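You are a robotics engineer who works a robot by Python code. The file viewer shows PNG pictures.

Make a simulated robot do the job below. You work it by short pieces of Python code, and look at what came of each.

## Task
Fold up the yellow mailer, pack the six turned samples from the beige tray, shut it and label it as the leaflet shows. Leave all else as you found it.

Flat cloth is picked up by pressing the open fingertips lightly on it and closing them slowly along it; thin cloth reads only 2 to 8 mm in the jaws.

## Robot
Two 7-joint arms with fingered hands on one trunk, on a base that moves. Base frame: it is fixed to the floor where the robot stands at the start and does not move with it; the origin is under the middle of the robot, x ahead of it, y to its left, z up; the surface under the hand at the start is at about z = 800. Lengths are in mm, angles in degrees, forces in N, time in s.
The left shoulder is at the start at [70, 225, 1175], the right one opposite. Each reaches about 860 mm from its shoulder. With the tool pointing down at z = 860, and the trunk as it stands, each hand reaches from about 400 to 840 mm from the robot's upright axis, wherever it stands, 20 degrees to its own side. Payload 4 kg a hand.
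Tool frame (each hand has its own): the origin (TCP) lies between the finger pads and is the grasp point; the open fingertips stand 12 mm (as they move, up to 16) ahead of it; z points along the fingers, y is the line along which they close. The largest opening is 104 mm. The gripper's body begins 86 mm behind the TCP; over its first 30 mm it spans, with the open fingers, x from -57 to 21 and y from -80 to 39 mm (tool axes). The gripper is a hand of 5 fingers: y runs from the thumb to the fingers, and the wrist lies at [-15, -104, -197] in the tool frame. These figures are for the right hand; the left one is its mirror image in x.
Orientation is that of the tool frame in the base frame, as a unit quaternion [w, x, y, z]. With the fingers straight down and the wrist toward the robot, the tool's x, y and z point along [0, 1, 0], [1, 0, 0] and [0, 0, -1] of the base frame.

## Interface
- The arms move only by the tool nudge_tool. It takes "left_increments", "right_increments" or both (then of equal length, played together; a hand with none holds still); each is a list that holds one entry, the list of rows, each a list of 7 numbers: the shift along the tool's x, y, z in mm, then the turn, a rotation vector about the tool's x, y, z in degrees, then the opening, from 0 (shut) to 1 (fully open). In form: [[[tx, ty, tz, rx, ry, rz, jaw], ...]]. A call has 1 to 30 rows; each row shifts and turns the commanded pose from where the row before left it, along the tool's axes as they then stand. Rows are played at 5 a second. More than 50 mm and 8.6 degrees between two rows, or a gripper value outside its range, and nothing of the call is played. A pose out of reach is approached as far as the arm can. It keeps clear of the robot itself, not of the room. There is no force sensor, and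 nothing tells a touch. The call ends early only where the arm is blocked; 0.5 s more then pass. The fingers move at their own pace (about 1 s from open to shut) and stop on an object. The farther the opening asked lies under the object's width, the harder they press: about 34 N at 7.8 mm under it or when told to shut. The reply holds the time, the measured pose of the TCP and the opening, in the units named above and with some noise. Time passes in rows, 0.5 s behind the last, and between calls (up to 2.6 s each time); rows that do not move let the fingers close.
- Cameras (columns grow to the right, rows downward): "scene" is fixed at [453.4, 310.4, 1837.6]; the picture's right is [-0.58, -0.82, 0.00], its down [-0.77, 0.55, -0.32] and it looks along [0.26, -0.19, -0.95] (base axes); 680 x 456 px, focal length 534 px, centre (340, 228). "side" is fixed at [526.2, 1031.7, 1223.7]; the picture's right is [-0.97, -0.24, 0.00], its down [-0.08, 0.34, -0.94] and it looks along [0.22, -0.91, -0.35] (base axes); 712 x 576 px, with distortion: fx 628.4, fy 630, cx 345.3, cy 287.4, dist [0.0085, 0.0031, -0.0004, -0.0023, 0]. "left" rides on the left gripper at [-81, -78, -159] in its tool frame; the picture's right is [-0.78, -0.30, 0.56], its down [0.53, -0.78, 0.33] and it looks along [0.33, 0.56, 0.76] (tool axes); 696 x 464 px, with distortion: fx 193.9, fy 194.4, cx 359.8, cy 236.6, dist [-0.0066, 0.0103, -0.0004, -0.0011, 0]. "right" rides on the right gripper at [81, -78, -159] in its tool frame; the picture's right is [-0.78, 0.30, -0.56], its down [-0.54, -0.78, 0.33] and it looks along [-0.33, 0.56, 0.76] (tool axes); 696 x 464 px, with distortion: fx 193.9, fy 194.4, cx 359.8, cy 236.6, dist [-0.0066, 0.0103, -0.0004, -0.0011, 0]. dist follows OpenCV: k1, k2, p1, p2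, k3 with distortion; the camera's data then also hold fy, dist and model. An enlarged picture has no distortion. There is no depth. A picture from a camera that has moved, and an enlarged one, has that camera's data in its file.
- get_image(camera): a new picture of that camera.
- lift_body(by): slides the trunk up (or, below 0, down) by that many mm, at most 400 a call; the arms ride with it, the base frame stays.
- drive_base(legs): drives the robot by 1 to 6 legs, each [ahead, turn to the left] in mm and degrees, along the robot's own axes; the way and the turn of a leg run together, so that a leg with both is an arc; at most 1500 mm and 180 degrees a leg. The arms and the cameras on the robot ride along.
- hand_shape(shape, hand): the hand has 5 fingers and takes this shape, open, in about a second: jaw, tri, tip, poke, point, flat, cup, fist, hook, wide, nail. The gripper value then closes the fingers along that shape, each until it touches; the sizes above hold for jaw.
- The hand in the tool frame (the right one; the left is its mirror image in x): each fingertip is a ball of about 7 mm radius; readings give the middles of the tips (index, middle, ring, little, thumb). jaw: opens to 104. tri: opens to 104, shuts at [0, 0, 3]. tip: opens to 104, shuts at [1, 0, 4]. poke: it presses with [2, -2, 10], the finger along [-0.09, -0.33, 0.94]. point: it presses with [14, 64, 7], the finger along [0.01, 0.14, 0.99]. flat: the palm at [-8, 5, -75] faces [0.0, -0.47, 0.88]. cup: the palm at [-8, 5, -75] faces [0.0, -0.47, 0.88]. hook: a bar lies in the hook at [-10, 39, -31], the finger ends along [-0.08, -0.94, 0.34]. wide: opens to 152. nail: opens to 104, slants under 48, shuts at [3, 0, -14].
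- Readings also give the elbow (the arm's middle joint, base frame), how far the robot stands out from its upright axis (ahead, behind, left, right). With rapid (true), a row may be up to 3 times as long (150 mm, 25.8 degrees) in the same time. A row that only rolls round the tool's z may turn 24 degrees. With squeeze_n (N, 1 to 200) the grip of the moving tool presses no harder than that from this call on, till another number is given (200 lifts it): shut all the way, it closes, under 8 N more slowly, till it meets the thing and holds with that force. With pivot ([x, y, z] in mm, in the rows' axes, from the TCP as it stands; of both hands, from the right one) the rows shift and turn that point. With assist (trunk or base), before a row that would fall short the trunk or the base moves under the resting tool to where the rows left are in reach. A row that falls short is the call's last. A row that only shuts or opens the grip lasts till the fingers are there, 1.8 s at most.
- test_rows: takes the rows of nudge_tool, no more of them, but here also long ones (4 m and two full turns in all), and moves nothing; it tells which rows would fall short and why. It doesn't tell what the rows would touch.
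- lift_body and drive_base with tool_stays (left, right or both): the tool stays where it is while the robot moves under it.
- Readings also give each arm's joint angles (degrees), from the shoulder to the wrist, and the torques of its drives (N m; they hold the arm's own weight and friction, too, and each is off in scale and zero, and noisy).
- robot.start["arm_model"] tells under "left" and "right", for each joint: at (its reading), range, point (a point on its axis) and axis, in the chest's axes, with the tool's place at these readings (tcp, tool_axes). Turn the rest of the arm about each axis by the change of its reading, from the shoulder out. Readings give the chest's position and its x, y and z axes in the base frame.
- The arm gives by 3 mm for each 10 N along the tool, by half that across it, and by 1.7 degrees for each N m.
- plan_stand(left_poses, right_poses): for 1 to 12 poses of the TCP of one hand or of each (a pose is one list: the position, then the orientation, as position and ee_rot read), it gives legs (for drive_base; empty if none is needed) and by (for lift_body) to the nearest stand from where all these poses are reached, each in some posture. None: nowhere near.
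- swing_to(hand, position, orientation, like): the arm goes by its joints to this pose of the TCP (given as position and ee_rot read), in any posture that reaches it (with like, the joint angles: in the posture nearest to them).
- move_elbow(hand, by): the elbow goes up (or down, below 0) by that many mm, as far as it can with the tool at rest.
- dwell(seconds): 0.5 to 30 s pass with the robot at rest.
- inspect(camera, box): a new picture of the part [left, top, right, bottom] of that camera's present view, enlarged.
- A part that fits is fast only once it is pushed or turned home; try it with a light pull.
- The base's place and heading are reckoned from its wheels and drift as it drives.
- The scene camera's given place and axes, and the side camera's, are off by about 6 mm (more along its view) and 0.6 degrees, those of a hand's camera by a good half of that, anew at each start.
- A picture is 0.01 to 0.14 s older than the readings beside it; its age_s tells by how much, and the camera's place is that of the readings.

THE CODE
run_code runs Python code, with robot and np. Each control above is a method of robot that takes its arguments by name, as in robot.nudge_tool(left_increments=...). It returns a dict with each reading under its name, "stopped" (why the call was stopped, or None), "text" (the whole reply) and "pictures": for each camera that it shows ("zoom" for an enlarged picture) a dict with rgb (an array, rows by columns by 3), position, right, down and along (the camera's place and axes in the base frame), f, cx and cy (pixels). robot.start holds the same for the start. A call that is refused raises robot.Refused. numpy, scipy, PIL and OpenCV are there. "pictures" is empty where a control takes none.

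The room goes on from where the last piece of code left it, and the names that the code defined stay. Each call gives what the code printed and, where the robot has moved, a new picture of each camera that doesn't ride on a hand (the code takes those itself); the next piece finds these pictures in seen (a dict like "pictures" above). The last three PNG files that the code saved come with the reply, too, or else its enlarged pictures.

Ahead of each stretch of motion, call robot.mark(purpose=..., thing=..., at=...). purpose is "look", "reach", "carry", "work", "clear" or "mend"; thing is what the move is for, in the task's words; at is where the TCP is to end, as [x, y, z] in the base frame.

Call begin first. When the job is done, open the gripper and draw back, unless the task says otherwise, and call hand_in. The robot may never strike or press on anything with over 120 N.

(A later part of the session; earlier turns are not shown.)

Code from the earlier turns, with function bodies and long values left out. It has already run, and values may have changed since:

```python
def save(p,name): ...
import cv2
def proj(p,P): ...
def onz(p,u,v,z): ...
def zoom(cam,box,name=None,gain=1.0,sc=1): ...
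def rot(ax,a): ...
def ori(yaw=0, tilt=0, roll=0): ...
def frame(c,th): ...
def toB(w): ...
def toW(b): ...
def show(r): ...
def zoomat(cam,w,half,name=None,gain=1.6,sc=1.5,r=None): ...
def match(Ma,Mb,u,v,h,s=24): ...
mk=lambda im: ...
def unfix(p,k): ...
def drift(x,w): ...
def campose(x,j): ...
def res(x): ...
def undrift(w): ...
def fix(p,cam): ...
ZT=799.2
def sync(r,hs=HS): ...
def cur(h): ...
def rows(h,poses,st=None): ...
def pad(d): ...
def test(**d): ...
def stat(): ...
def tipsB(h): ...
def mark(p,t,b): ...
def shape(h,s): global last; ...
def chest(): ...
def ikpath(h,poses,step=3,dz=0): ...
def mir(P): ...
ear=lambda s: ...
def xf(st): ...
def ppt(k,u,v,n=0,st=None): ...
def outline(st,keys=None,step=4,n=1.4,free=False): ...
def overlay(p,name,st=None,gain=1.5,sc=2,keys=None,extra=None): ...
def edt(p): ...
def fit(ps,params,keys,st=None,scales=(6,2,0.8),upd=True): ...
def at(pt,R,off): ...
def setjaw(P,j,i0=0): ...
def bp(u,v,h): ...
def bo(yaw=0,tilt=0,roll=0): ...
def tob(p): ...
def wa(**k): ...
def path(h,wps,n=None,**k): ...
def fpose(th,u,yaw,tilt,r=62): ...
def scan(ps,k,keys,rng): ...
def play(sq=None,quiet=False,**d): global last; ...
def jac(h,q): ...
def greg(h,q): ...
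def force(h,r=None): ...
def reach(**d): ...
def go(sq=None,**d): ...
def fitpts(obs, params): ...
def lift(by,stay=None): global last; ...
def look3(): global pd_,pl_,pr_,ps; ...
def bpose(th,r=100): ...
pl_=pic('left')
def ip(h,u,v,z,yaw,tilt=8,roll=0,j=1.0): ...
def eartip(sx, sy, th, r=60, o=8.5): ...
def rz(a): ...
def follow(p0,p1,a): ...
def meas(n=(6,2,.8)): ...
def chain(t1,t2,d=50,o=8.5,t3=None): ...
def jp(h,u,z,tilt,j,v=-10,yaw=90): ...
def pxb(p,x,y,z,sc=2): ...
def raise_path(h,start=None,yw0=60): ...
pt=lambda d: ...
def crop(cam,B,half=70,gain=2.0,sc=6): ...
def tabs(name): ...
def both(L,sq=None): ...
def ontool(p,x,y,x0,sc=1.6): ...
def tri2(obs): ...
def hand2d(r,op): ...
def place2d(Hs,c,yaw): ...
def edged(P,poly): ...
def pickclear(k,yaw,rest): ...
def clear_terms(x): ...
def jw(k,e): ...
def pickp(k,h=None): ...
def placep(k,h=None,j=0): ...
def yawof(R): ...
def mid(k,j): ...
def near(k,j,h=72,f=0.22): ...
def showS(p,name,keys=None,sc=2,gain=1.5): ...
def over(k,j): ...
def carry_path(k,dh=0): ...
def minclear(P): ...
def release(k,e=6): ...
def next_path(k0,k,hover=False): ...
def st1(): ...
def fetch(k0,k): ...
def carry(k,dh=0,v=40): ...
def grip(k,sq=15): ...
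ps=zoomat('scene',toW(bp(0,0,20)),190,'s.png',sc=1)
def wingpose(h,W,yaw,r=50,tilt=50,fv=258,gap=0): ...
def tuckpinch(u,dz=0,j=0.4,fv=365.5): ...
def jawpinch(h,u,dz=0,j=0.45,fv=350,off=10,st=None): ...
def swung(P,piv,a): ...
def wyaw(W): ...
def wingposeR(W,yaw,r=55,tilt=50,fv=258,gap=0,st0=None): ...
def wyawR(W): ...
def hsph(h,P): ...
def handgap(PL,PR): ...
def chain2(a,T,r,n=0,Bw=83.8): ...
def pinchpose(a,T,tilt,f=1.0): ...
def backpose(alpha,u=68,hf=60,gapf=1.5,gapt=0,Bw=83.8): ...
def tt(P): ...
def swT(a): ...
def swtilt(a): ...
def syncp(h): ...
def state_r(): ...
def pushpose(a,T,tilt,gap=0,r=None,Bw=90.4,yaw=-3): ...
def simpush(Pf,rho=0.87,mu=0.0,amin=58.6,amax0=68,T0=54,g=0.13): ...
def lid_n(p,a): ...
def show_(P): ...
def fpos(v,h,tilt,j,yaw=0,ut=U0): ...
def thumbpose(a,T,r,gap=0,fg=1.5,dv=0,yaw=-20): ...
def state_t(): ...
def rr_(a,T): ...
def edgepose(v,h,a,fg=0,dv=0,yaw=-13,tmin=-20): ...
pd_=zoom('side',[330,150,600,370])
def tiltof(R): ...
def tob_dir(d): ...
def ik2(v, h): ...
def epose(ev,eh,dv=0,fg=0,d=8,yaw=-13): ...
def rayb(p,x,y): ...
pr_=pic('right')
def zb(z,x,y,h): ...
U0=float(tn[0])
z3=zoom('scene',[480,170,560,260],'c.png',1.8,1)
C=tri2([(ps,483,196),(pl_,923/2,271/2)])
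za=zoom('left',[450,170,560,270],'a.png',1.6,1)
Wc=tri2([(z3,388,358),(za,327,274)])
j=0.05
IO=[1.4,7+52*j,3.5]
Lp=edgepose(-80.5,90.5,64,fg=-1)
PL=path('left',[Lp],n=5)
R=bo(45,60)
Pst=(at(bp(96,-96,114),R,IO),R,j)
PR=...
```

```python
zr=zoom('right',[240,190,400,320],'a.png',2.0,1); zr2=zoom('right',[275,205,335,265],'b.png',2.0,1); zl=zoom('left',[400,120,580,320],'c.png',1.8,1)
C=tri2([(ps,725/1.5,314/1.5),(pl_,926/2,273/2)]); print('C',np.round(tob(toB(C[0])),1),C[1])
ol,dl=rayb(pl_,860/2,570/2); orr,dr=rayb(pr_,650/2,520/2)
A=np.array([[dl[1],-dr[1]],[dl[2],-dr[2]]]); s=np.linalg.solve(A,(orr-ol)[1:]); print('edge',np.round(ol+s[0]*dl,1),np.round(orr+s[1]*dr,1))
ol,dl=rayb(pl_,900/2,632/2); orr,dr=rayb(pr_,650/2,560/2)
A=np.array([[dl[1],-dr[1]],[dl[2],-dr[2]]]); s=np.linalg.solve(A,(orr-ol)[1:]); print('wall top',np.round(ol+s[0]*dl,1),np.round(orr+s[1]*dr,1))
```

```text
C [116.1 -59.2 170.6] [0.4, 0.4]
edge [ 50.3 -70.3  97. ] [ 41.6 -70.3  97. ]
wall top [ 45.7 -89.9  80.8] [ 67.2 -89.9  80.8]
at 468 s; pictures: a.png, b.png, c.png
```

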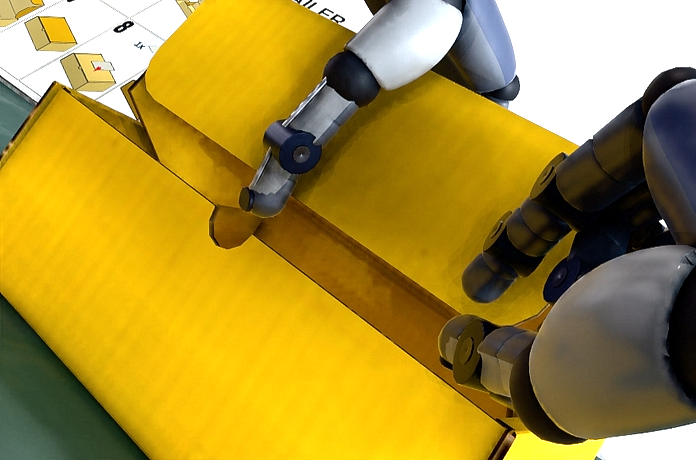

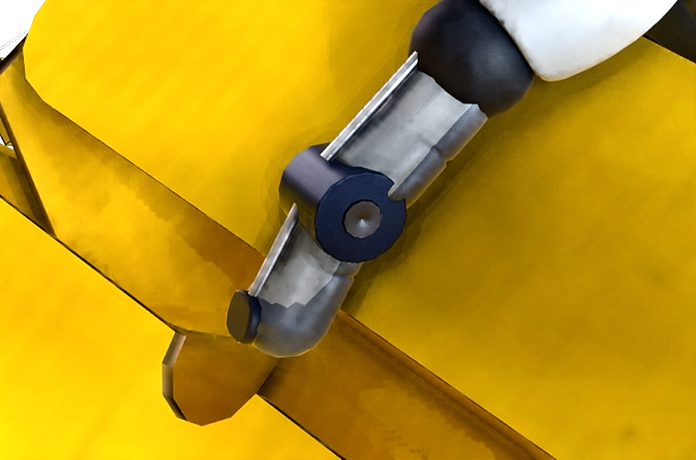

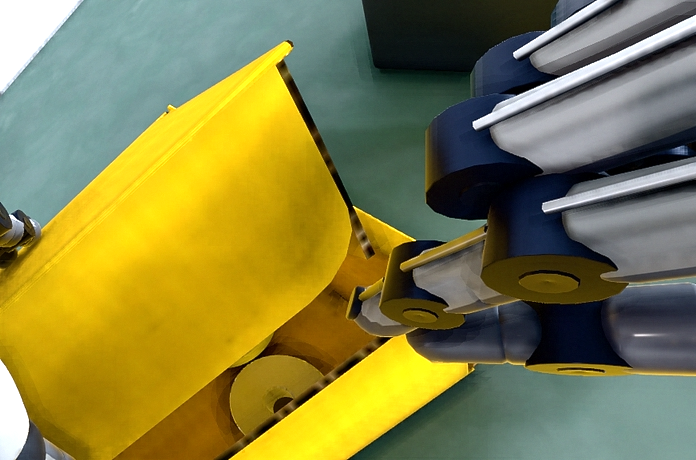

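```python
im=np.clip(zl['rgb']*1.8,0,255).astype(np.uint8).copy()
for t in tipsB('right')[[0,4]]:
    x,y=proj(zl,toW(t)[None])[0]; r=7*zl['f']/np.linalg.norm(toW(t)-zl['position']); cv2.circle(im,(int(x),int(y)),int(r),(255,0,0),1)
save(im,'a.png')
im=np.clip(zr2['rgb']*2.,0,255).astype(np.uint8).copy()
for t in tipsB('left')[[4]]:
    x,y=proj(zr2,toW(t)[None])[0]; r=7*zr2['f']/np.linalg.norm(toW(t)-zr2['position']); cv2.circle(im,(int(x),int(y)),int(r),(255,0,0),1)
save(im,'b.png')
def line2(a,b):
    ol,dl=rayb(*a); orr,dr=rayb(*b); A=np.array([[dl[1],-dr[1]],[dl[2],-dr[2]]]); s=np.linalg.solve(A,(orr-ol)[1:]); return np.round(ol+s[0]*dl,1),np.round(orr+s[1]*dr,1)
print('edge',line2((zl,240,356),(zr,400,266))); print('wall top outer',line2((zl,300,413),(zr,400,350)))
print('front bottom',zb(pr_,533/2,641/2,0),zb(pr_,650/2,770/2,0),zb(pr_,417/2,512/2,0))
```

```text
edge (array([ 62.2, -71.4,  98.7]), array([ 58.3, -71.4,  98.7]))
wall top outer (array([ 63.5, -88.4,  79.2]), array([ 82.7, -88.4,  79.2]))
front bottom [ 26.3 -83.4   0. ] [126.3 -84.8   0. ] [-135.2  -79.6   -0. ]
at 468 s; pictures: a.png, b.png
```

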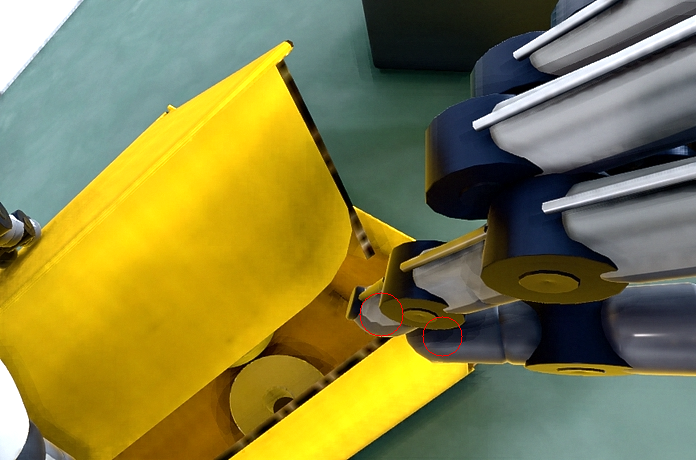

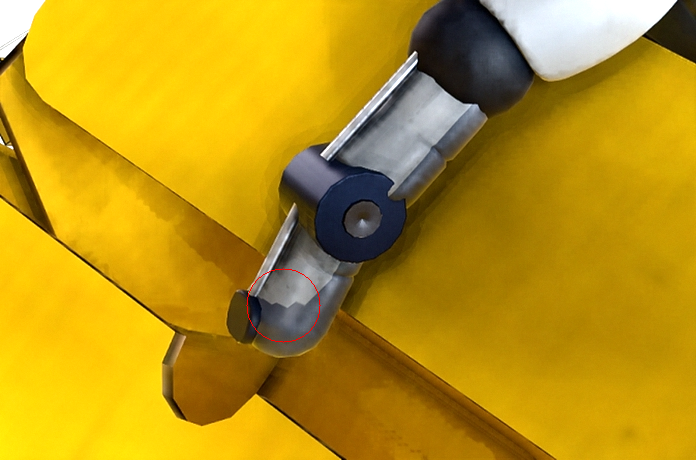

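```python
syncp('right')
def tpose(v,h,tilt,yaw=-13):
    R=bo(yaw,tilt); return (at(bp(U0,v,h),R,[0,-59.5,2]),R,1.0)
Lp=tpose(-81,88.5,7.6); print('finger cmd',np.round(tob(Lp[0]+Lp[1]@np.array([11.5,59.4,3.8])),1))
PL=path('left',[Lp],n=4)
R=bo(45,60)
P1=(at(bp(88,-78,112.5),R,IO),R,j); P2=(at(bp(87,-73,112.5),R,IO),R,j)
PR=path('right',[P1],n=4); PR+=path('right',[P2],n=3,start=PR[-1],ease=False)
print(handgap(PL,PR))
mark('work','tuck of the mailer',P2[0])
go(left=PL,right=PR)
look3(); print(force('left'),force('right')); print(np.round(tob(tipsB('left')),1),np.round(tob(tipsB('right')),1)[[0,4]])
zr=zoom('right',[220,170,400,320],'a.png',2.0,1); zl=zoom('left',[340,120,580,380],'b.png',1.8,1); overlay(ps,'c.png',keys=['base','F'],sc=1.5)
```

```text
finger cmd [ 10.6  36.7 102.4]
[66, 65, 65, 64, 64, 64, 64]
t 470.6 chest z 1217.2
left [ 57.1  30.7 102.8] err [0.6 1.7 4.4] rot [1.4 0.  0.1] w 94.1 q [ 52   9 -78 107   9 -91  71] elb [-263. -166.  217.]
   tips [[-6.0, 61.0, 2.4], [11.5, 59.9, 2.2], [26.5, 59.5, -0.1], [43.4, 56.7, -18.9], [0.4, -55.5, 0.9]]
right [152.7 -11.2 107.9] err [ 3.3 -1.6  2. ] rot [-0.2  0.2  0.1] w 3.3 q [-17  54 -22 112   9  29  30] elb [ 519. -358.  224.]
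   tips [[0.8, 7.0, 3.6], [-9.0, -3.9, -47.1], [-24.2, -6.9, -54.3], [-37.4, -8.7, -61.7], [0.2, -9.8, 2.5]]
[ 0.4 -5.2 -5.7] [-2.1  3.7 -2.1]
[[ 28.7  35.6 109.9]
 [ 11.4  38.4 110. ]
 [ -3.4  41.  112.2]
 [-21.1  39.2 130.4]
 [ -3.2 -75.4  93.2]] [[ 91.3 -75.5 112.2]
 [ 98.3 -81.7  98.2]]
at 472 s; pictures: scene, side, a.png, b.png, c.png
```

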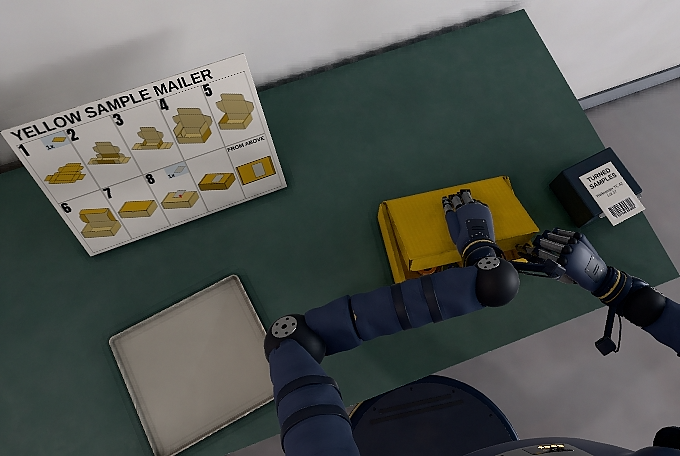

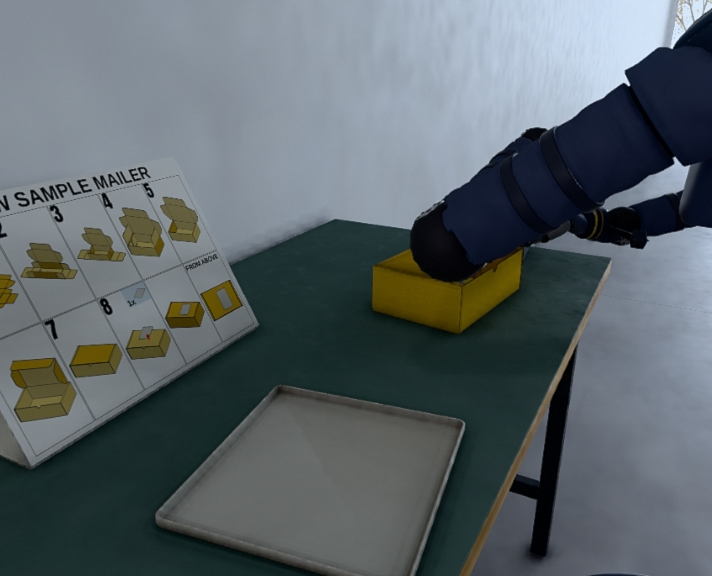

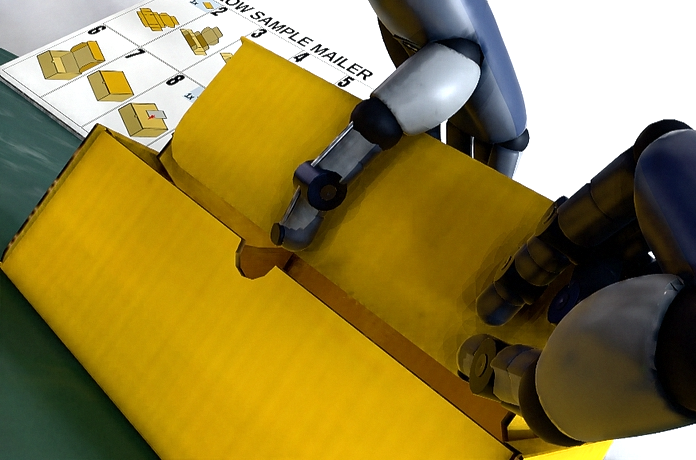

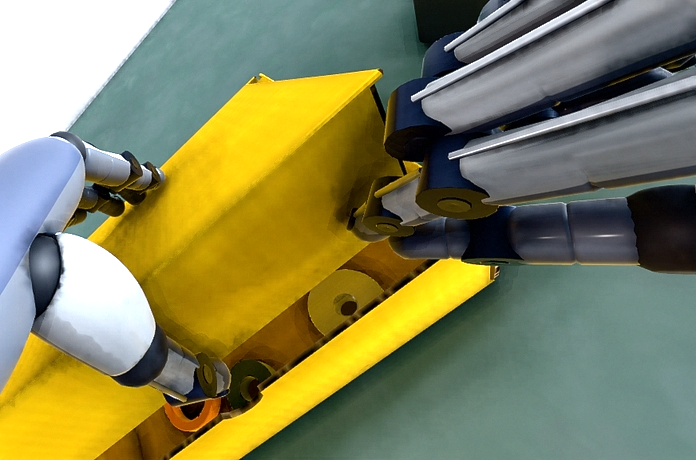

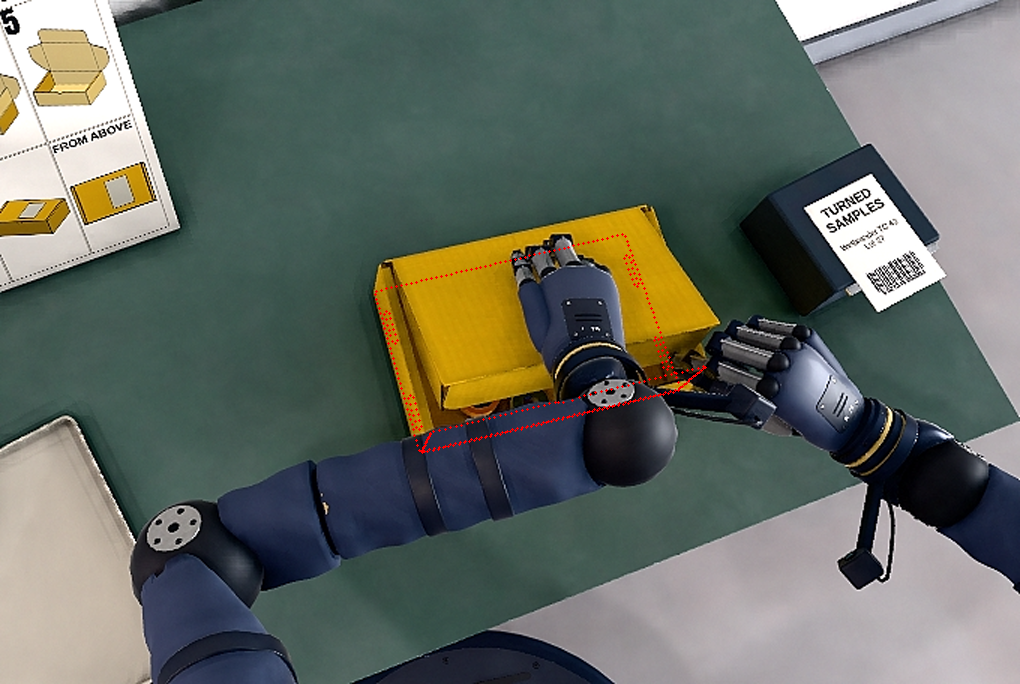

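```python
C=tri2([(ps,719/1.5,324/1.5),(zl,382,70)]); print('C',np.round(tob(toB(C[0])),1),C[1])
print('edge',line2((zl,280,314),(zr,400,329))); print('wall top outer',line2((zl,330,345),(zr,400,364)))
print('hinge',zb(ps,520/1.5,232/1.5,80),zb(ps,420/1.5,253/1.5,80),zb(ps,620/1.5,210/1.5,80))
```

```text
C [114.5 -63.8 159.7] [0.6, 0.6]
edge (array([ 38.4, -66.8,  84.7]), array([ 58.5, -66.8,  84.7]))
wall top outer (array([ 46.7, -87.7,  79.3]), array([ 76.3, -87.7,  79.3]))
hinge [ 4.4 81.2 80. ] [-90.3  82.9  80. ] [100.6  80.3  80. ]
at 472 s; pictures: none, as the robot has not moved
```

```python
print('samples',[zb(zl,x,y,h) for x,y,h in ((345,305,15),(250,385,25),(192,405,15))])
W=[tpose(-83,89,3.5),tpose(-86,91,-0.5)]
for w in W: print('finger cmd',np.round(tob(w[0]+w[1]@np.array([11.5,59.4,3.8])),1))
PL=path('left',W,n=7)
Pb=(at(bp(135,-122,122),bo(40,61),IO),bo(40,61),j)
PR=path('right',[Pb],n=6)
print(handgap(PL,PR))
mark('work','lid of the mailer',W[-1][0])
go(left=PL,right=PR)
look3(); print(force('left'),force('right')); print(np.round(tob(tipsB('left')),1))
zr=zoom('right',[220,150,400,320],'a.png',2.0,1); zl=zoom('left',[300,120,580,420],'b.png',1.8,1); overlay(ps,'c.png',keys=['base','F'],sc=1.5)
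```

```text
samples [array([ 61.7, -57.5,  15. ]), array([-12.5, -63.5,  25. ]), array([-59.9, -47.8,  15. ])]
finger cmd [10.8 35.3 94.5]
finger cmd [10.8 32.4 88.2]
[65, 65, 67, 71, 76, 80, 80]
t 475.6 chest z 1217.2
left [57.2 27.4 98.7] err [-0.2  2.5  6.2] rot [ 2.1  0.1 -0. ] w 95.4 q [ 52   8 -75 104  17 -93  68] elb [-255. -159.  220.]
   tips [[-6.0, 61.0, 2.4], [11.2, 59.9, 4.4], [26.5, 59.5, -0.1], [43.4, 56.7, -18.9], [-0.4, -59.8, -0.5]]
right [205.3 -51.3 115.6] err [ 0.7 -1.   0.3] rot [ 0.1 -0.1  0.3] w 3.2 q [-38  56  -5 117  14  35  24] elb [ 536. -418.  258.]
   tips [[1.3, 10.6, 4.7], [-9.0, -3.9, -47.1], [-24.2, -6.9, -54.3], [-37.4, -8.7, -61.7], [0.1, -11.0, 2.4]]
[ -0.8  -4.5 -10.4] [-0.3 -0.3 -2. ]
[[ 28.5  32.6  97.9]
 [ 11.5  35.4  96. ]
 [ -3.5  38.4 100.5]
 [-20.6  38.9 119.3]
 [ -4.2 -83.9  97.6]]
at 477 s; pictures: scene, side, a.png, b.png, c.png
```

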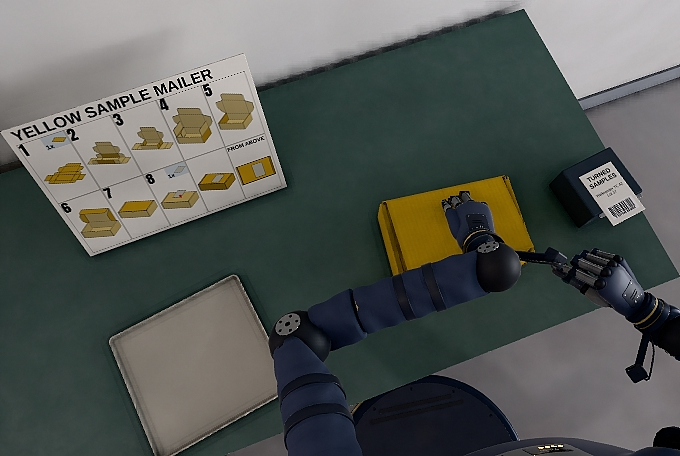

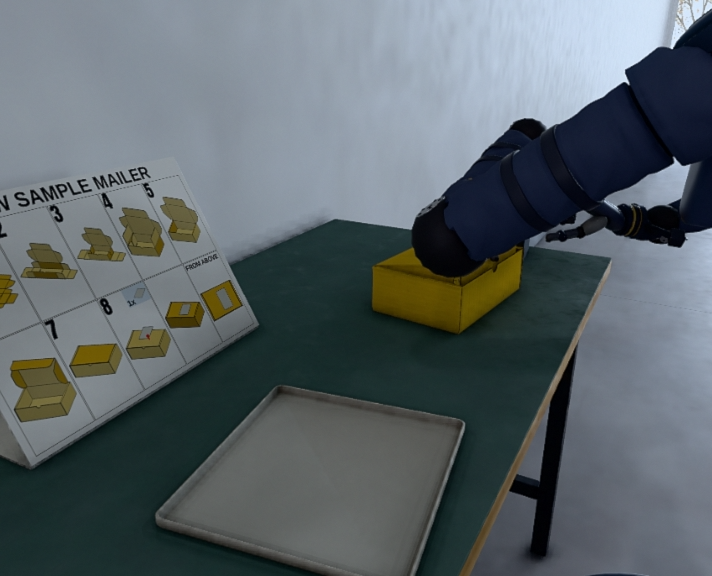

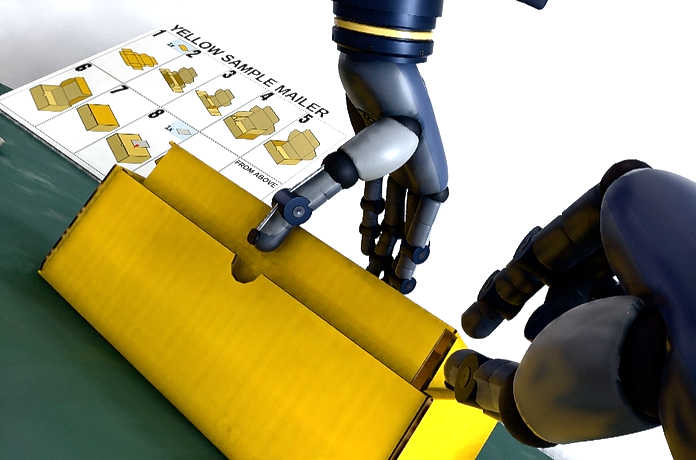

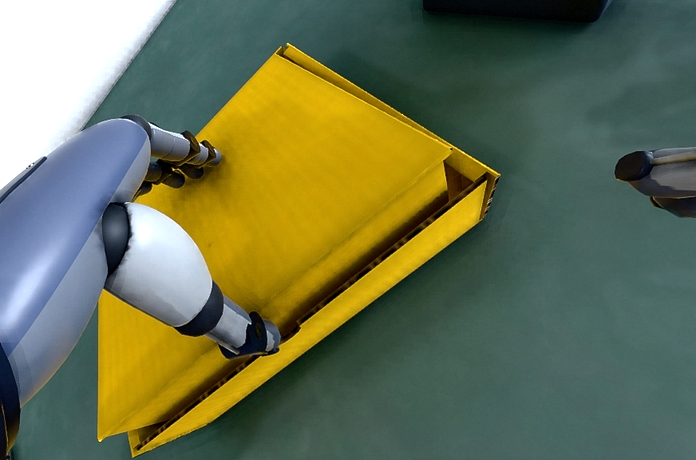

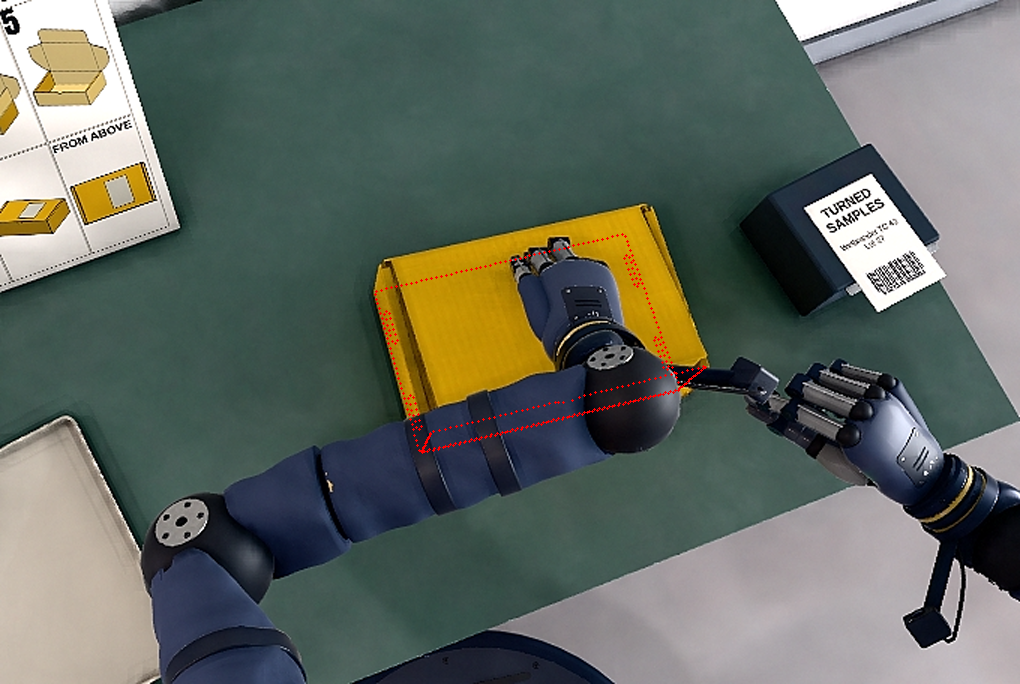

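```python
W=[tpose(-96,99,4),tpose(-140,100,11.5,-15),tpose(-153,78,10,-16),tpose(-154,60,9.5,-16)]
for w in W: print('finger cmd',np.round(tob(w[0]+w[1]@np.array([11.5,59.4,3.8])),1))
PL=path('left',W[:2],n=6); PL+=path('left',W[2:],n=7,start=PL[-1])
print(handgap(PL,[cur('right')]))
mark('work','lid of the mailer',W[-1][0])
go(left=PL)
look3(); print(force('left'),force('right')); print(np.round(tob(tipsB('left')),1))
zr=zoom('right',[220,150,400,320],'a.png',2.0,1); zl=zoom('left',[260,80,580,380],'b.png',1.8,1); overlay(ps,'c.png',keys=['base','F'],sc=1.5)
```

```text
finger cmd [ 10.8  22.3 105.5]
finger cmd [ 14.4 -24.1 121.9]
finger cmd [ 16.6 -37.   96.9]
finger cmd [ 16.6 -37.8  77.8]
[82, 86, 89, 94, 101, 105, 104, 102, 100, 97, 95, 92, 90]
t 481.0 chest z 1217.4
left [ 73.6 -41.2  76.9] err [1.7 2.4 5.1] rot [ 1.6 -0.1 -0.1] w 98.5 q [ 46  10 -87 115   0 -95  77] elb [-260. -188.  195.]
   tips [[-5.7, 59.3, 2.2], [11.5, 59.7, 2.7], [26.5, 59.5, -0.1], [43.4, 56.7, -18.9], [0.0, -59.3, 2.9]]
right [205.4 -50.9 115.5] err [ 0.8 -0.6  0.2] rot [-0.1 -0.2  0.3] w 3.2 q [-38  56  -5 116  14  35  24] elb [ 536. -418.  258.]
   tips [[1.3, 10.6, 4.7], [-9.0, -3.9, -47.1], [-24.2, -6.9, -54.3], [-37.4, -8.7, -61.7], [0.1, -11.0, 2.4]]
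[  0.4  -0.6 -10.2] [-0.8  0.4 -2. ]
[[  35.2  -41.2   86.2]
 [  18.8  -35.9   85.8]
 [   4.2  -32.5   88.5]
 [ -13.8  -33.9  106.5]
 [  -2.6 -151.2   62.6]]
at 481 s; pictures: scene, side, a.png, b.png, c.png
```

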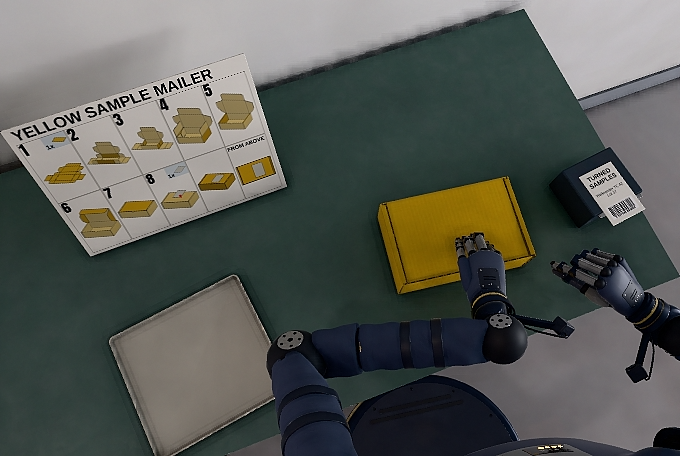

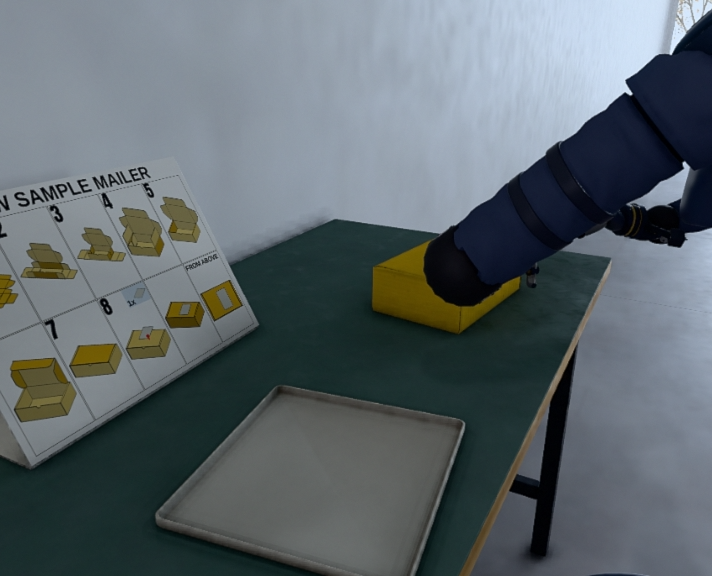

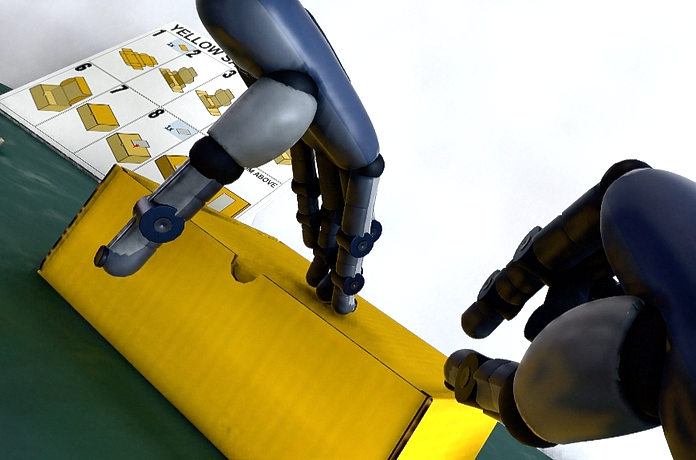

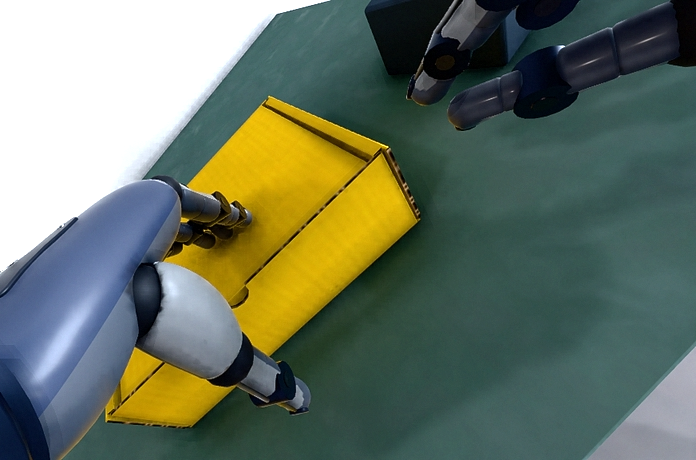

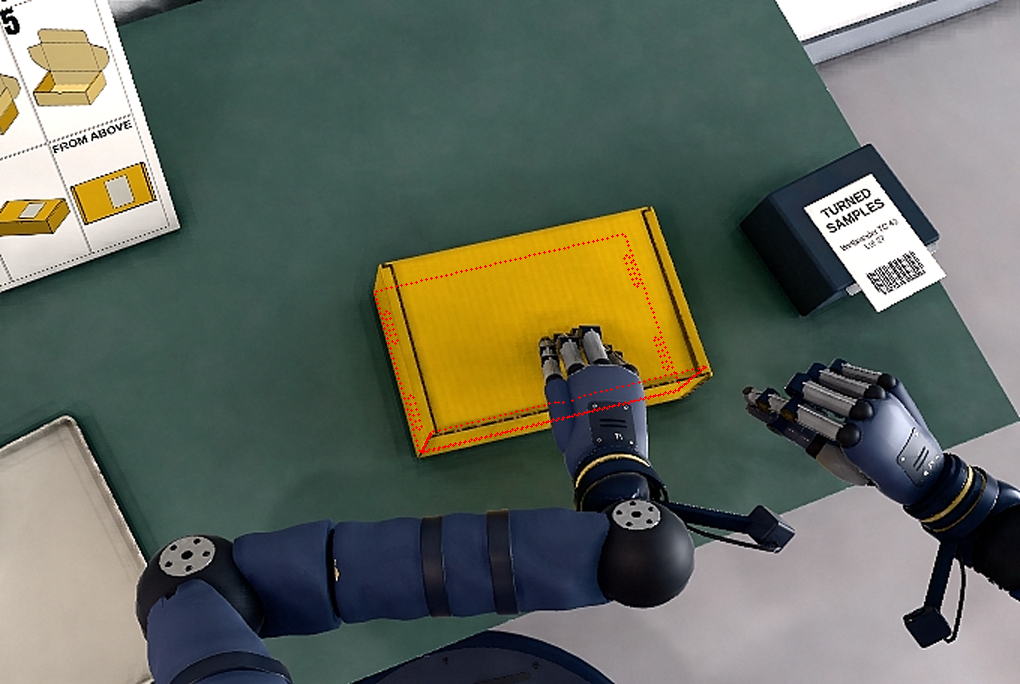

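```python
zA=zoom('scene',[225,135,290,200],'a.png',1.5,1); zB=zoom('side',[110,270,250,370],'b.png',1.8,1); zC=zoom('scene',[540,140,660,240],'c.png',1.5,1)
```

```text
at 481 s; pictures: a.png, b.png, c.png
```

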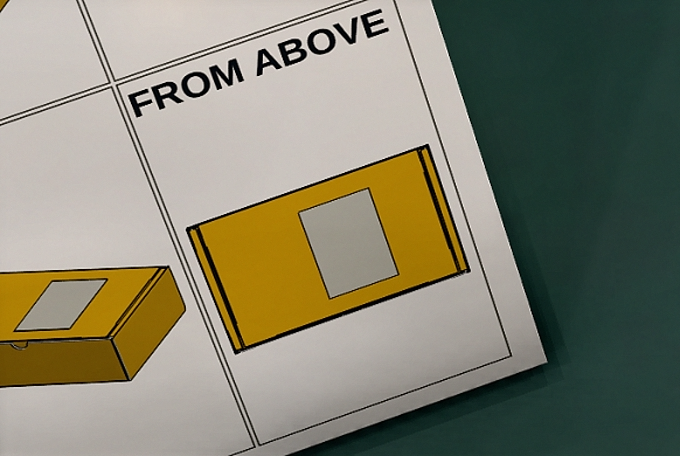

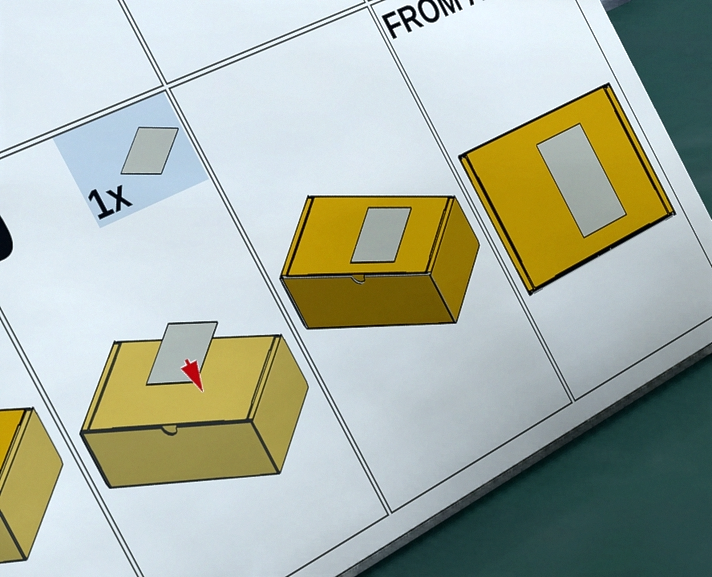

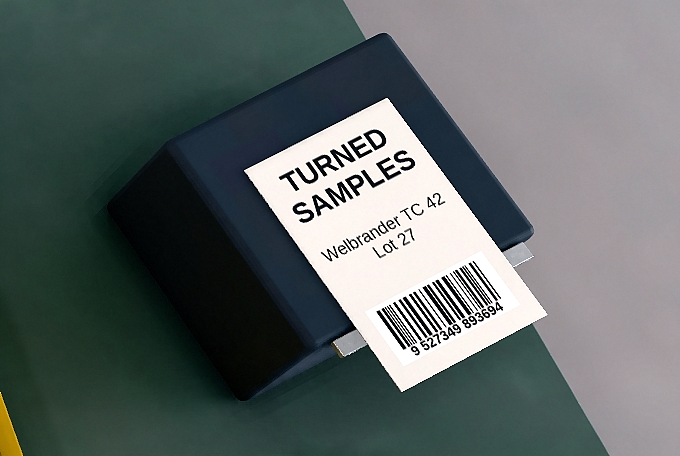

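```python
save(cv2.resize(np.clip(pl_['rgb']*1.5,0,255).astype(np.uint8),None,fx=2,fy=2,interpolation=cv2.INTER_CUBIC),'a.png'); save(cv2.resize(np.clip(pr_['rgb']*1.5,0,255).astype(np.uint8),None,fx=2,fy=2,interpolation=cv2.INTER_CUBIC),'b.png')
zD=zoomat('left',toW(np.array([360,70,60.])),110,'c.png',1.6,1)
```

```text
at 481 s; pictures: a.png, b.png, c.png
```

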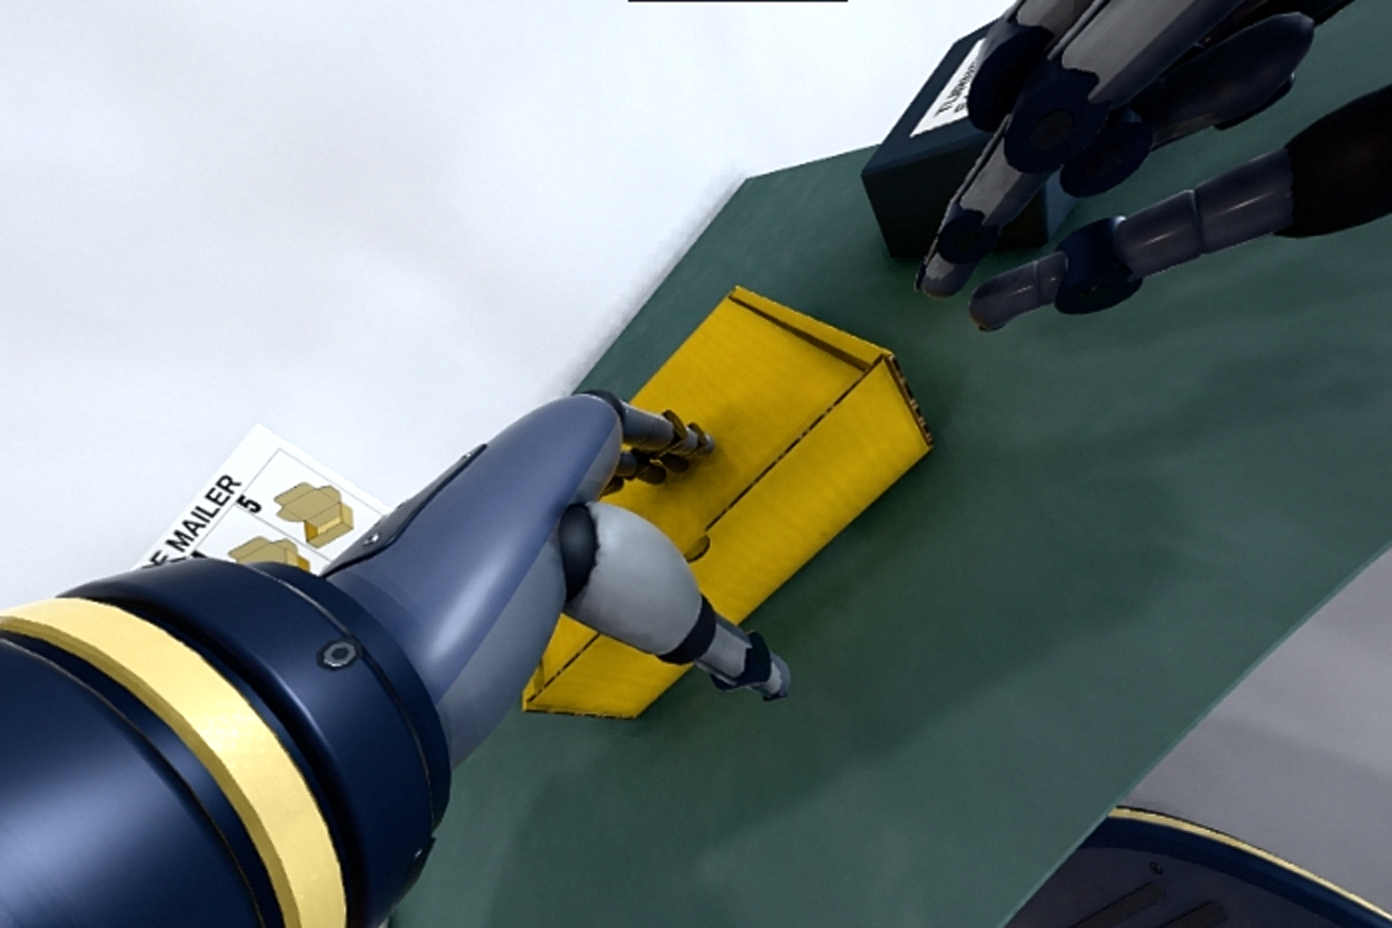

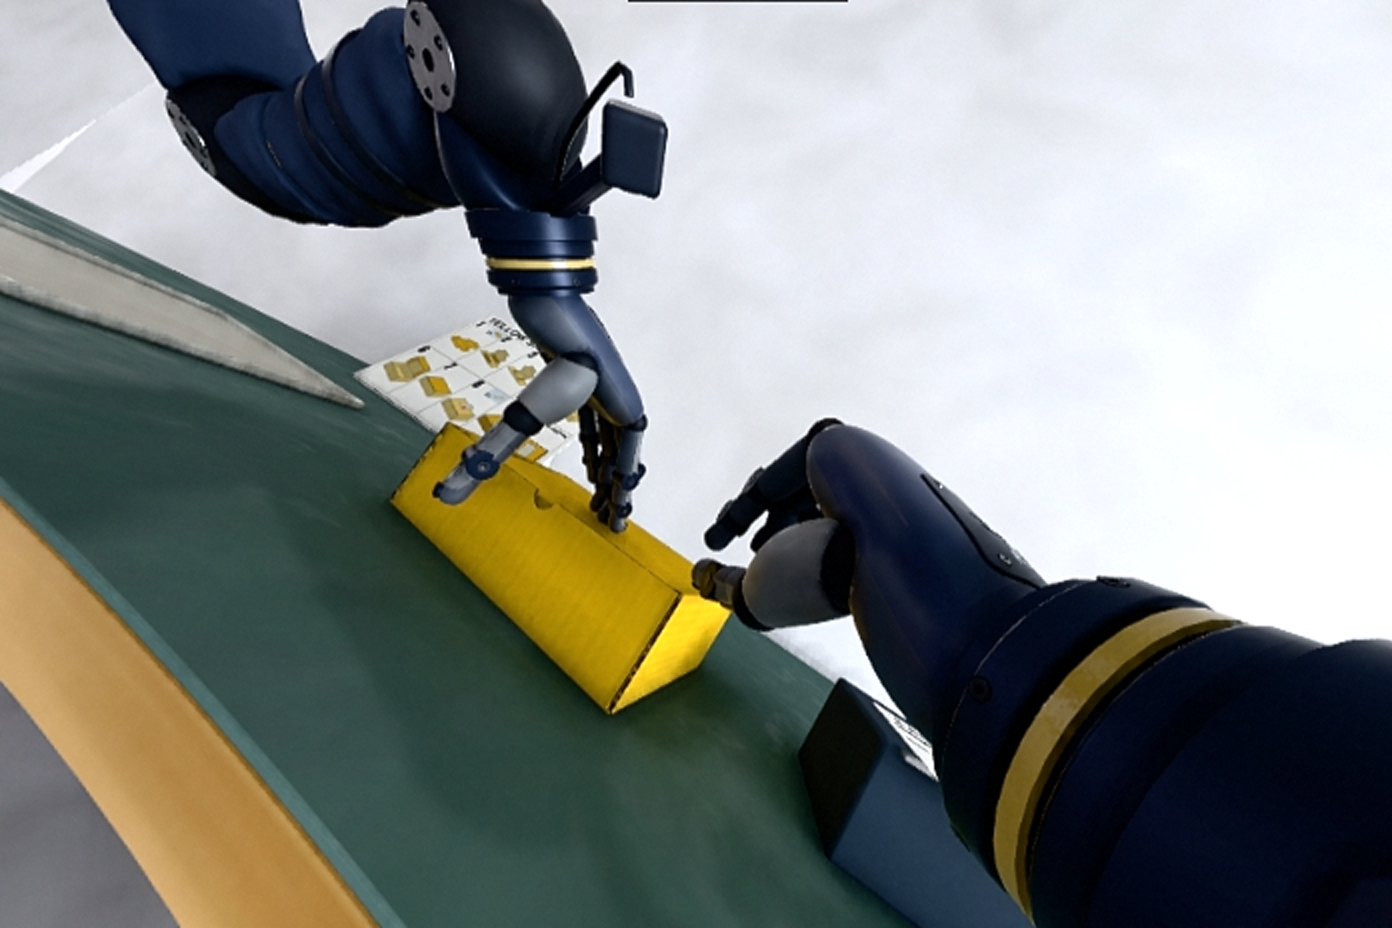

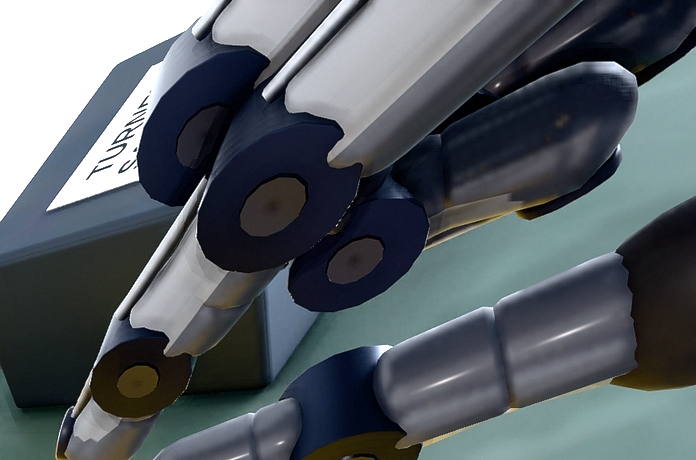

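```python
dst=np.float32([[-129,83.4],[129,83.4],[129,-83.4],[-129,-83.4]])
for src,lab in (([[187,229],[429,144.5],[470,271],[235,353]],[[298.5,211.5],[369.5,187.5],[399.5,275],[330,299]]),([[459,156],[609,83.5],[675.5,214],[530,294]],[[536.5,144.5],[581.5,123.5],[626,214.5],[584,237.5]])):
    H=cv2.getPerspectiveTransform(np.float32(src),dst); q=cv2.perspectiveTransform(np.float32([lab]),H)[0]; print(np.round(q,1).tolist(),np.round(q.mean(0),1))
X=tri2([(zC,245,168),(zD,47,211)]); print('far left corner',np.round(toB(X[0]),1),X[1])
hl=toB(X[0])[2]
for hh in (hl,):
    LC=np.array([toB(onz(zC,x,y,ZT+hh)) for x,y in ((245,168),(388.5,97.5),(547.5,315),(401.5,392))]); print(np.round(LC,1))
    print('sides',[round(float(np.linalg.norm(LC[i]-LC[(i+1)%4])),1) for i in range(4)],'heading',np.degrees(np.arctan2(*(-(LC[0]-LC[3])[0],(LC[0]-LC[3])[1]))),np.degrees(np.arctan2(-(LC[1]-LC[2])[0],(LC[1]-LC[2])[1])))
    print('bar',[np.round(toB(onz(zC,x,y,ZT+hh-3)),1) for x,y in ((340,357),(533,256),(333,342))],'body front',[np.round(toB(onz(zC,x,y,ZT+hh-2)),1) for x,y in ((312,353),(534,234))])
```

```text
[[-17.399999618530273, 58.599998474121094], [58.400001525878906, 57.70000076293945], [58.5, -58.400001525878906], [-17.399999618530273, -58.099998474121094]] [20.5 -0. ]
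[[-17.700000762939453, 57.70000076293945], [60.0, 56.5], [57.20000076293945, -57.099998474121094], [-17.899999618530273, -57.400001525878906]] [20.4 -0.1]
far left corner [302.8 140.   76. ] [0.5, 0.5]
[[302.3 140.1  76. ]
 [372.3 169.1  76. ]
 [416.5  63.9  76. ]
 [346.4  34.   76. ]]
sides [75.8, 114.1, 76.2, 114.9] heading 22.555372440861916 22.751530052958024
bar [array([325.6,  52.2,  73. ]), array([418.9,  92. ,  73. ]), array([324.2,  59.1,  73. ])] body front [array([313.6,  54.5,  74. ]), array([421.3, 101.7,  74. ])]
at 481 s; pictures: none, as the robot has not moved
```

```python
LH=22.65; ld=np.array([-np.sin(np.radians(LH)),np.cos(np.radians(LH)),0]); NE=(LC[2]+LC[3])/2
PP=[0.7,0,3.3]; RL=ori(LH,70)
Pst=(at(NE-ld*28+[0,0,1],RL,PP),RL,0.3); Pg=(at(NE+ld*12,RL,PP),RL,0.3)
pc,Rc,_=cur('right')
PR=path('right',[((pc+Pst[0])/2+[10,-25,0],ori(36,66),0.2),Pst],v=30)
pl,Rl,_=cur('left')
PL=path('left',[(pl+[0,0,28],Rl,1.0),(bp(-15,-60,135),bo(-28,6),0.75),(bp(-130,20,140),bo(-62,0),0.1)],v=34,w=7)
print(len(PL),len(PR),handgap(PL,PR)); ikpath('right',PR+[Pg],step=3); ikpath('left',PL,step=4)
print(reach(right=PR+[Pg]))
mark('reach','label',Pst[0])
go(left=PL,right=PR)
look3()
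save(cv2.resize(np.clip(pr_['rgb']*1.5,0,255).astype(np.uint8),None,fx=2,fy=2,interpolation=cv2.INTER_CUBIC),'a.png'); save(np.clip(pd_['rgb']*1.5,0,255).astype(np.uint8),'b.png'); overlay(ps,'c.png',keys=['base','F'],sc=1.5)
```

```text
9 9 [108, 150, 202, 252, 298, 343, 384, 425, 446]
0 [-40  55  -4 115  16  37  22] 0.0 elb [ 534. -424.  261.]
3 [-46  52   3 107  23  47  18] 0.0 elb [ 529. -449.  265.]
6 [-41  49   3  97  28  52  17] 0.0 elb [ 518. -447.  245.]
9 [-27  47  -1  89  27  48  18] 0.0 elb [ 500. -406.  206.]
0 [ 48   9 -85 116   4 -97  76] 0.0 elb [-261. -181.  199.]
4 [ 52  24 -66 117  33 -78  41] 0.0 elb [-344. -189.  234.]
8 [ 53  34 -56 104  64 -70  -3] 0.0 elb [-394. -212.  256.]
True
t 483.8 chest z 1217.5
left [-87.1  51.4 140.6] err [0.3 2.6 0.6] rot [-0.3  0.2  0. ] w 11.0 q [ 64  38 -71 104  70 -60   1] elb [-414. -199.  309.]
   tips [[-4.8, 10.4, 3.0], [12.1, 11.7, 3.5], [27.0, 13.2, 1.1], [42.8, 14.7, -11.4], [-0.1, -7.0, 0.8]]
right [393.5  18.9  78.3] err [-0.5 -1.6  0.2] rot [0.1 0.1 0.3] w 26.6 q [-35  43   6  91  21  50  22] elb [ 494. -441.  214.]
   tips [[0.9, 22.7, 4.5], [-9.0, -3.9, -47.1], [-24.2, -6.9, -54.3], [-37.4, -8.7, -61.7], [-1.3, -22.3, 2.6]]
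at 484 s; pictures: scene, side, a.png, b.png, c.png
```

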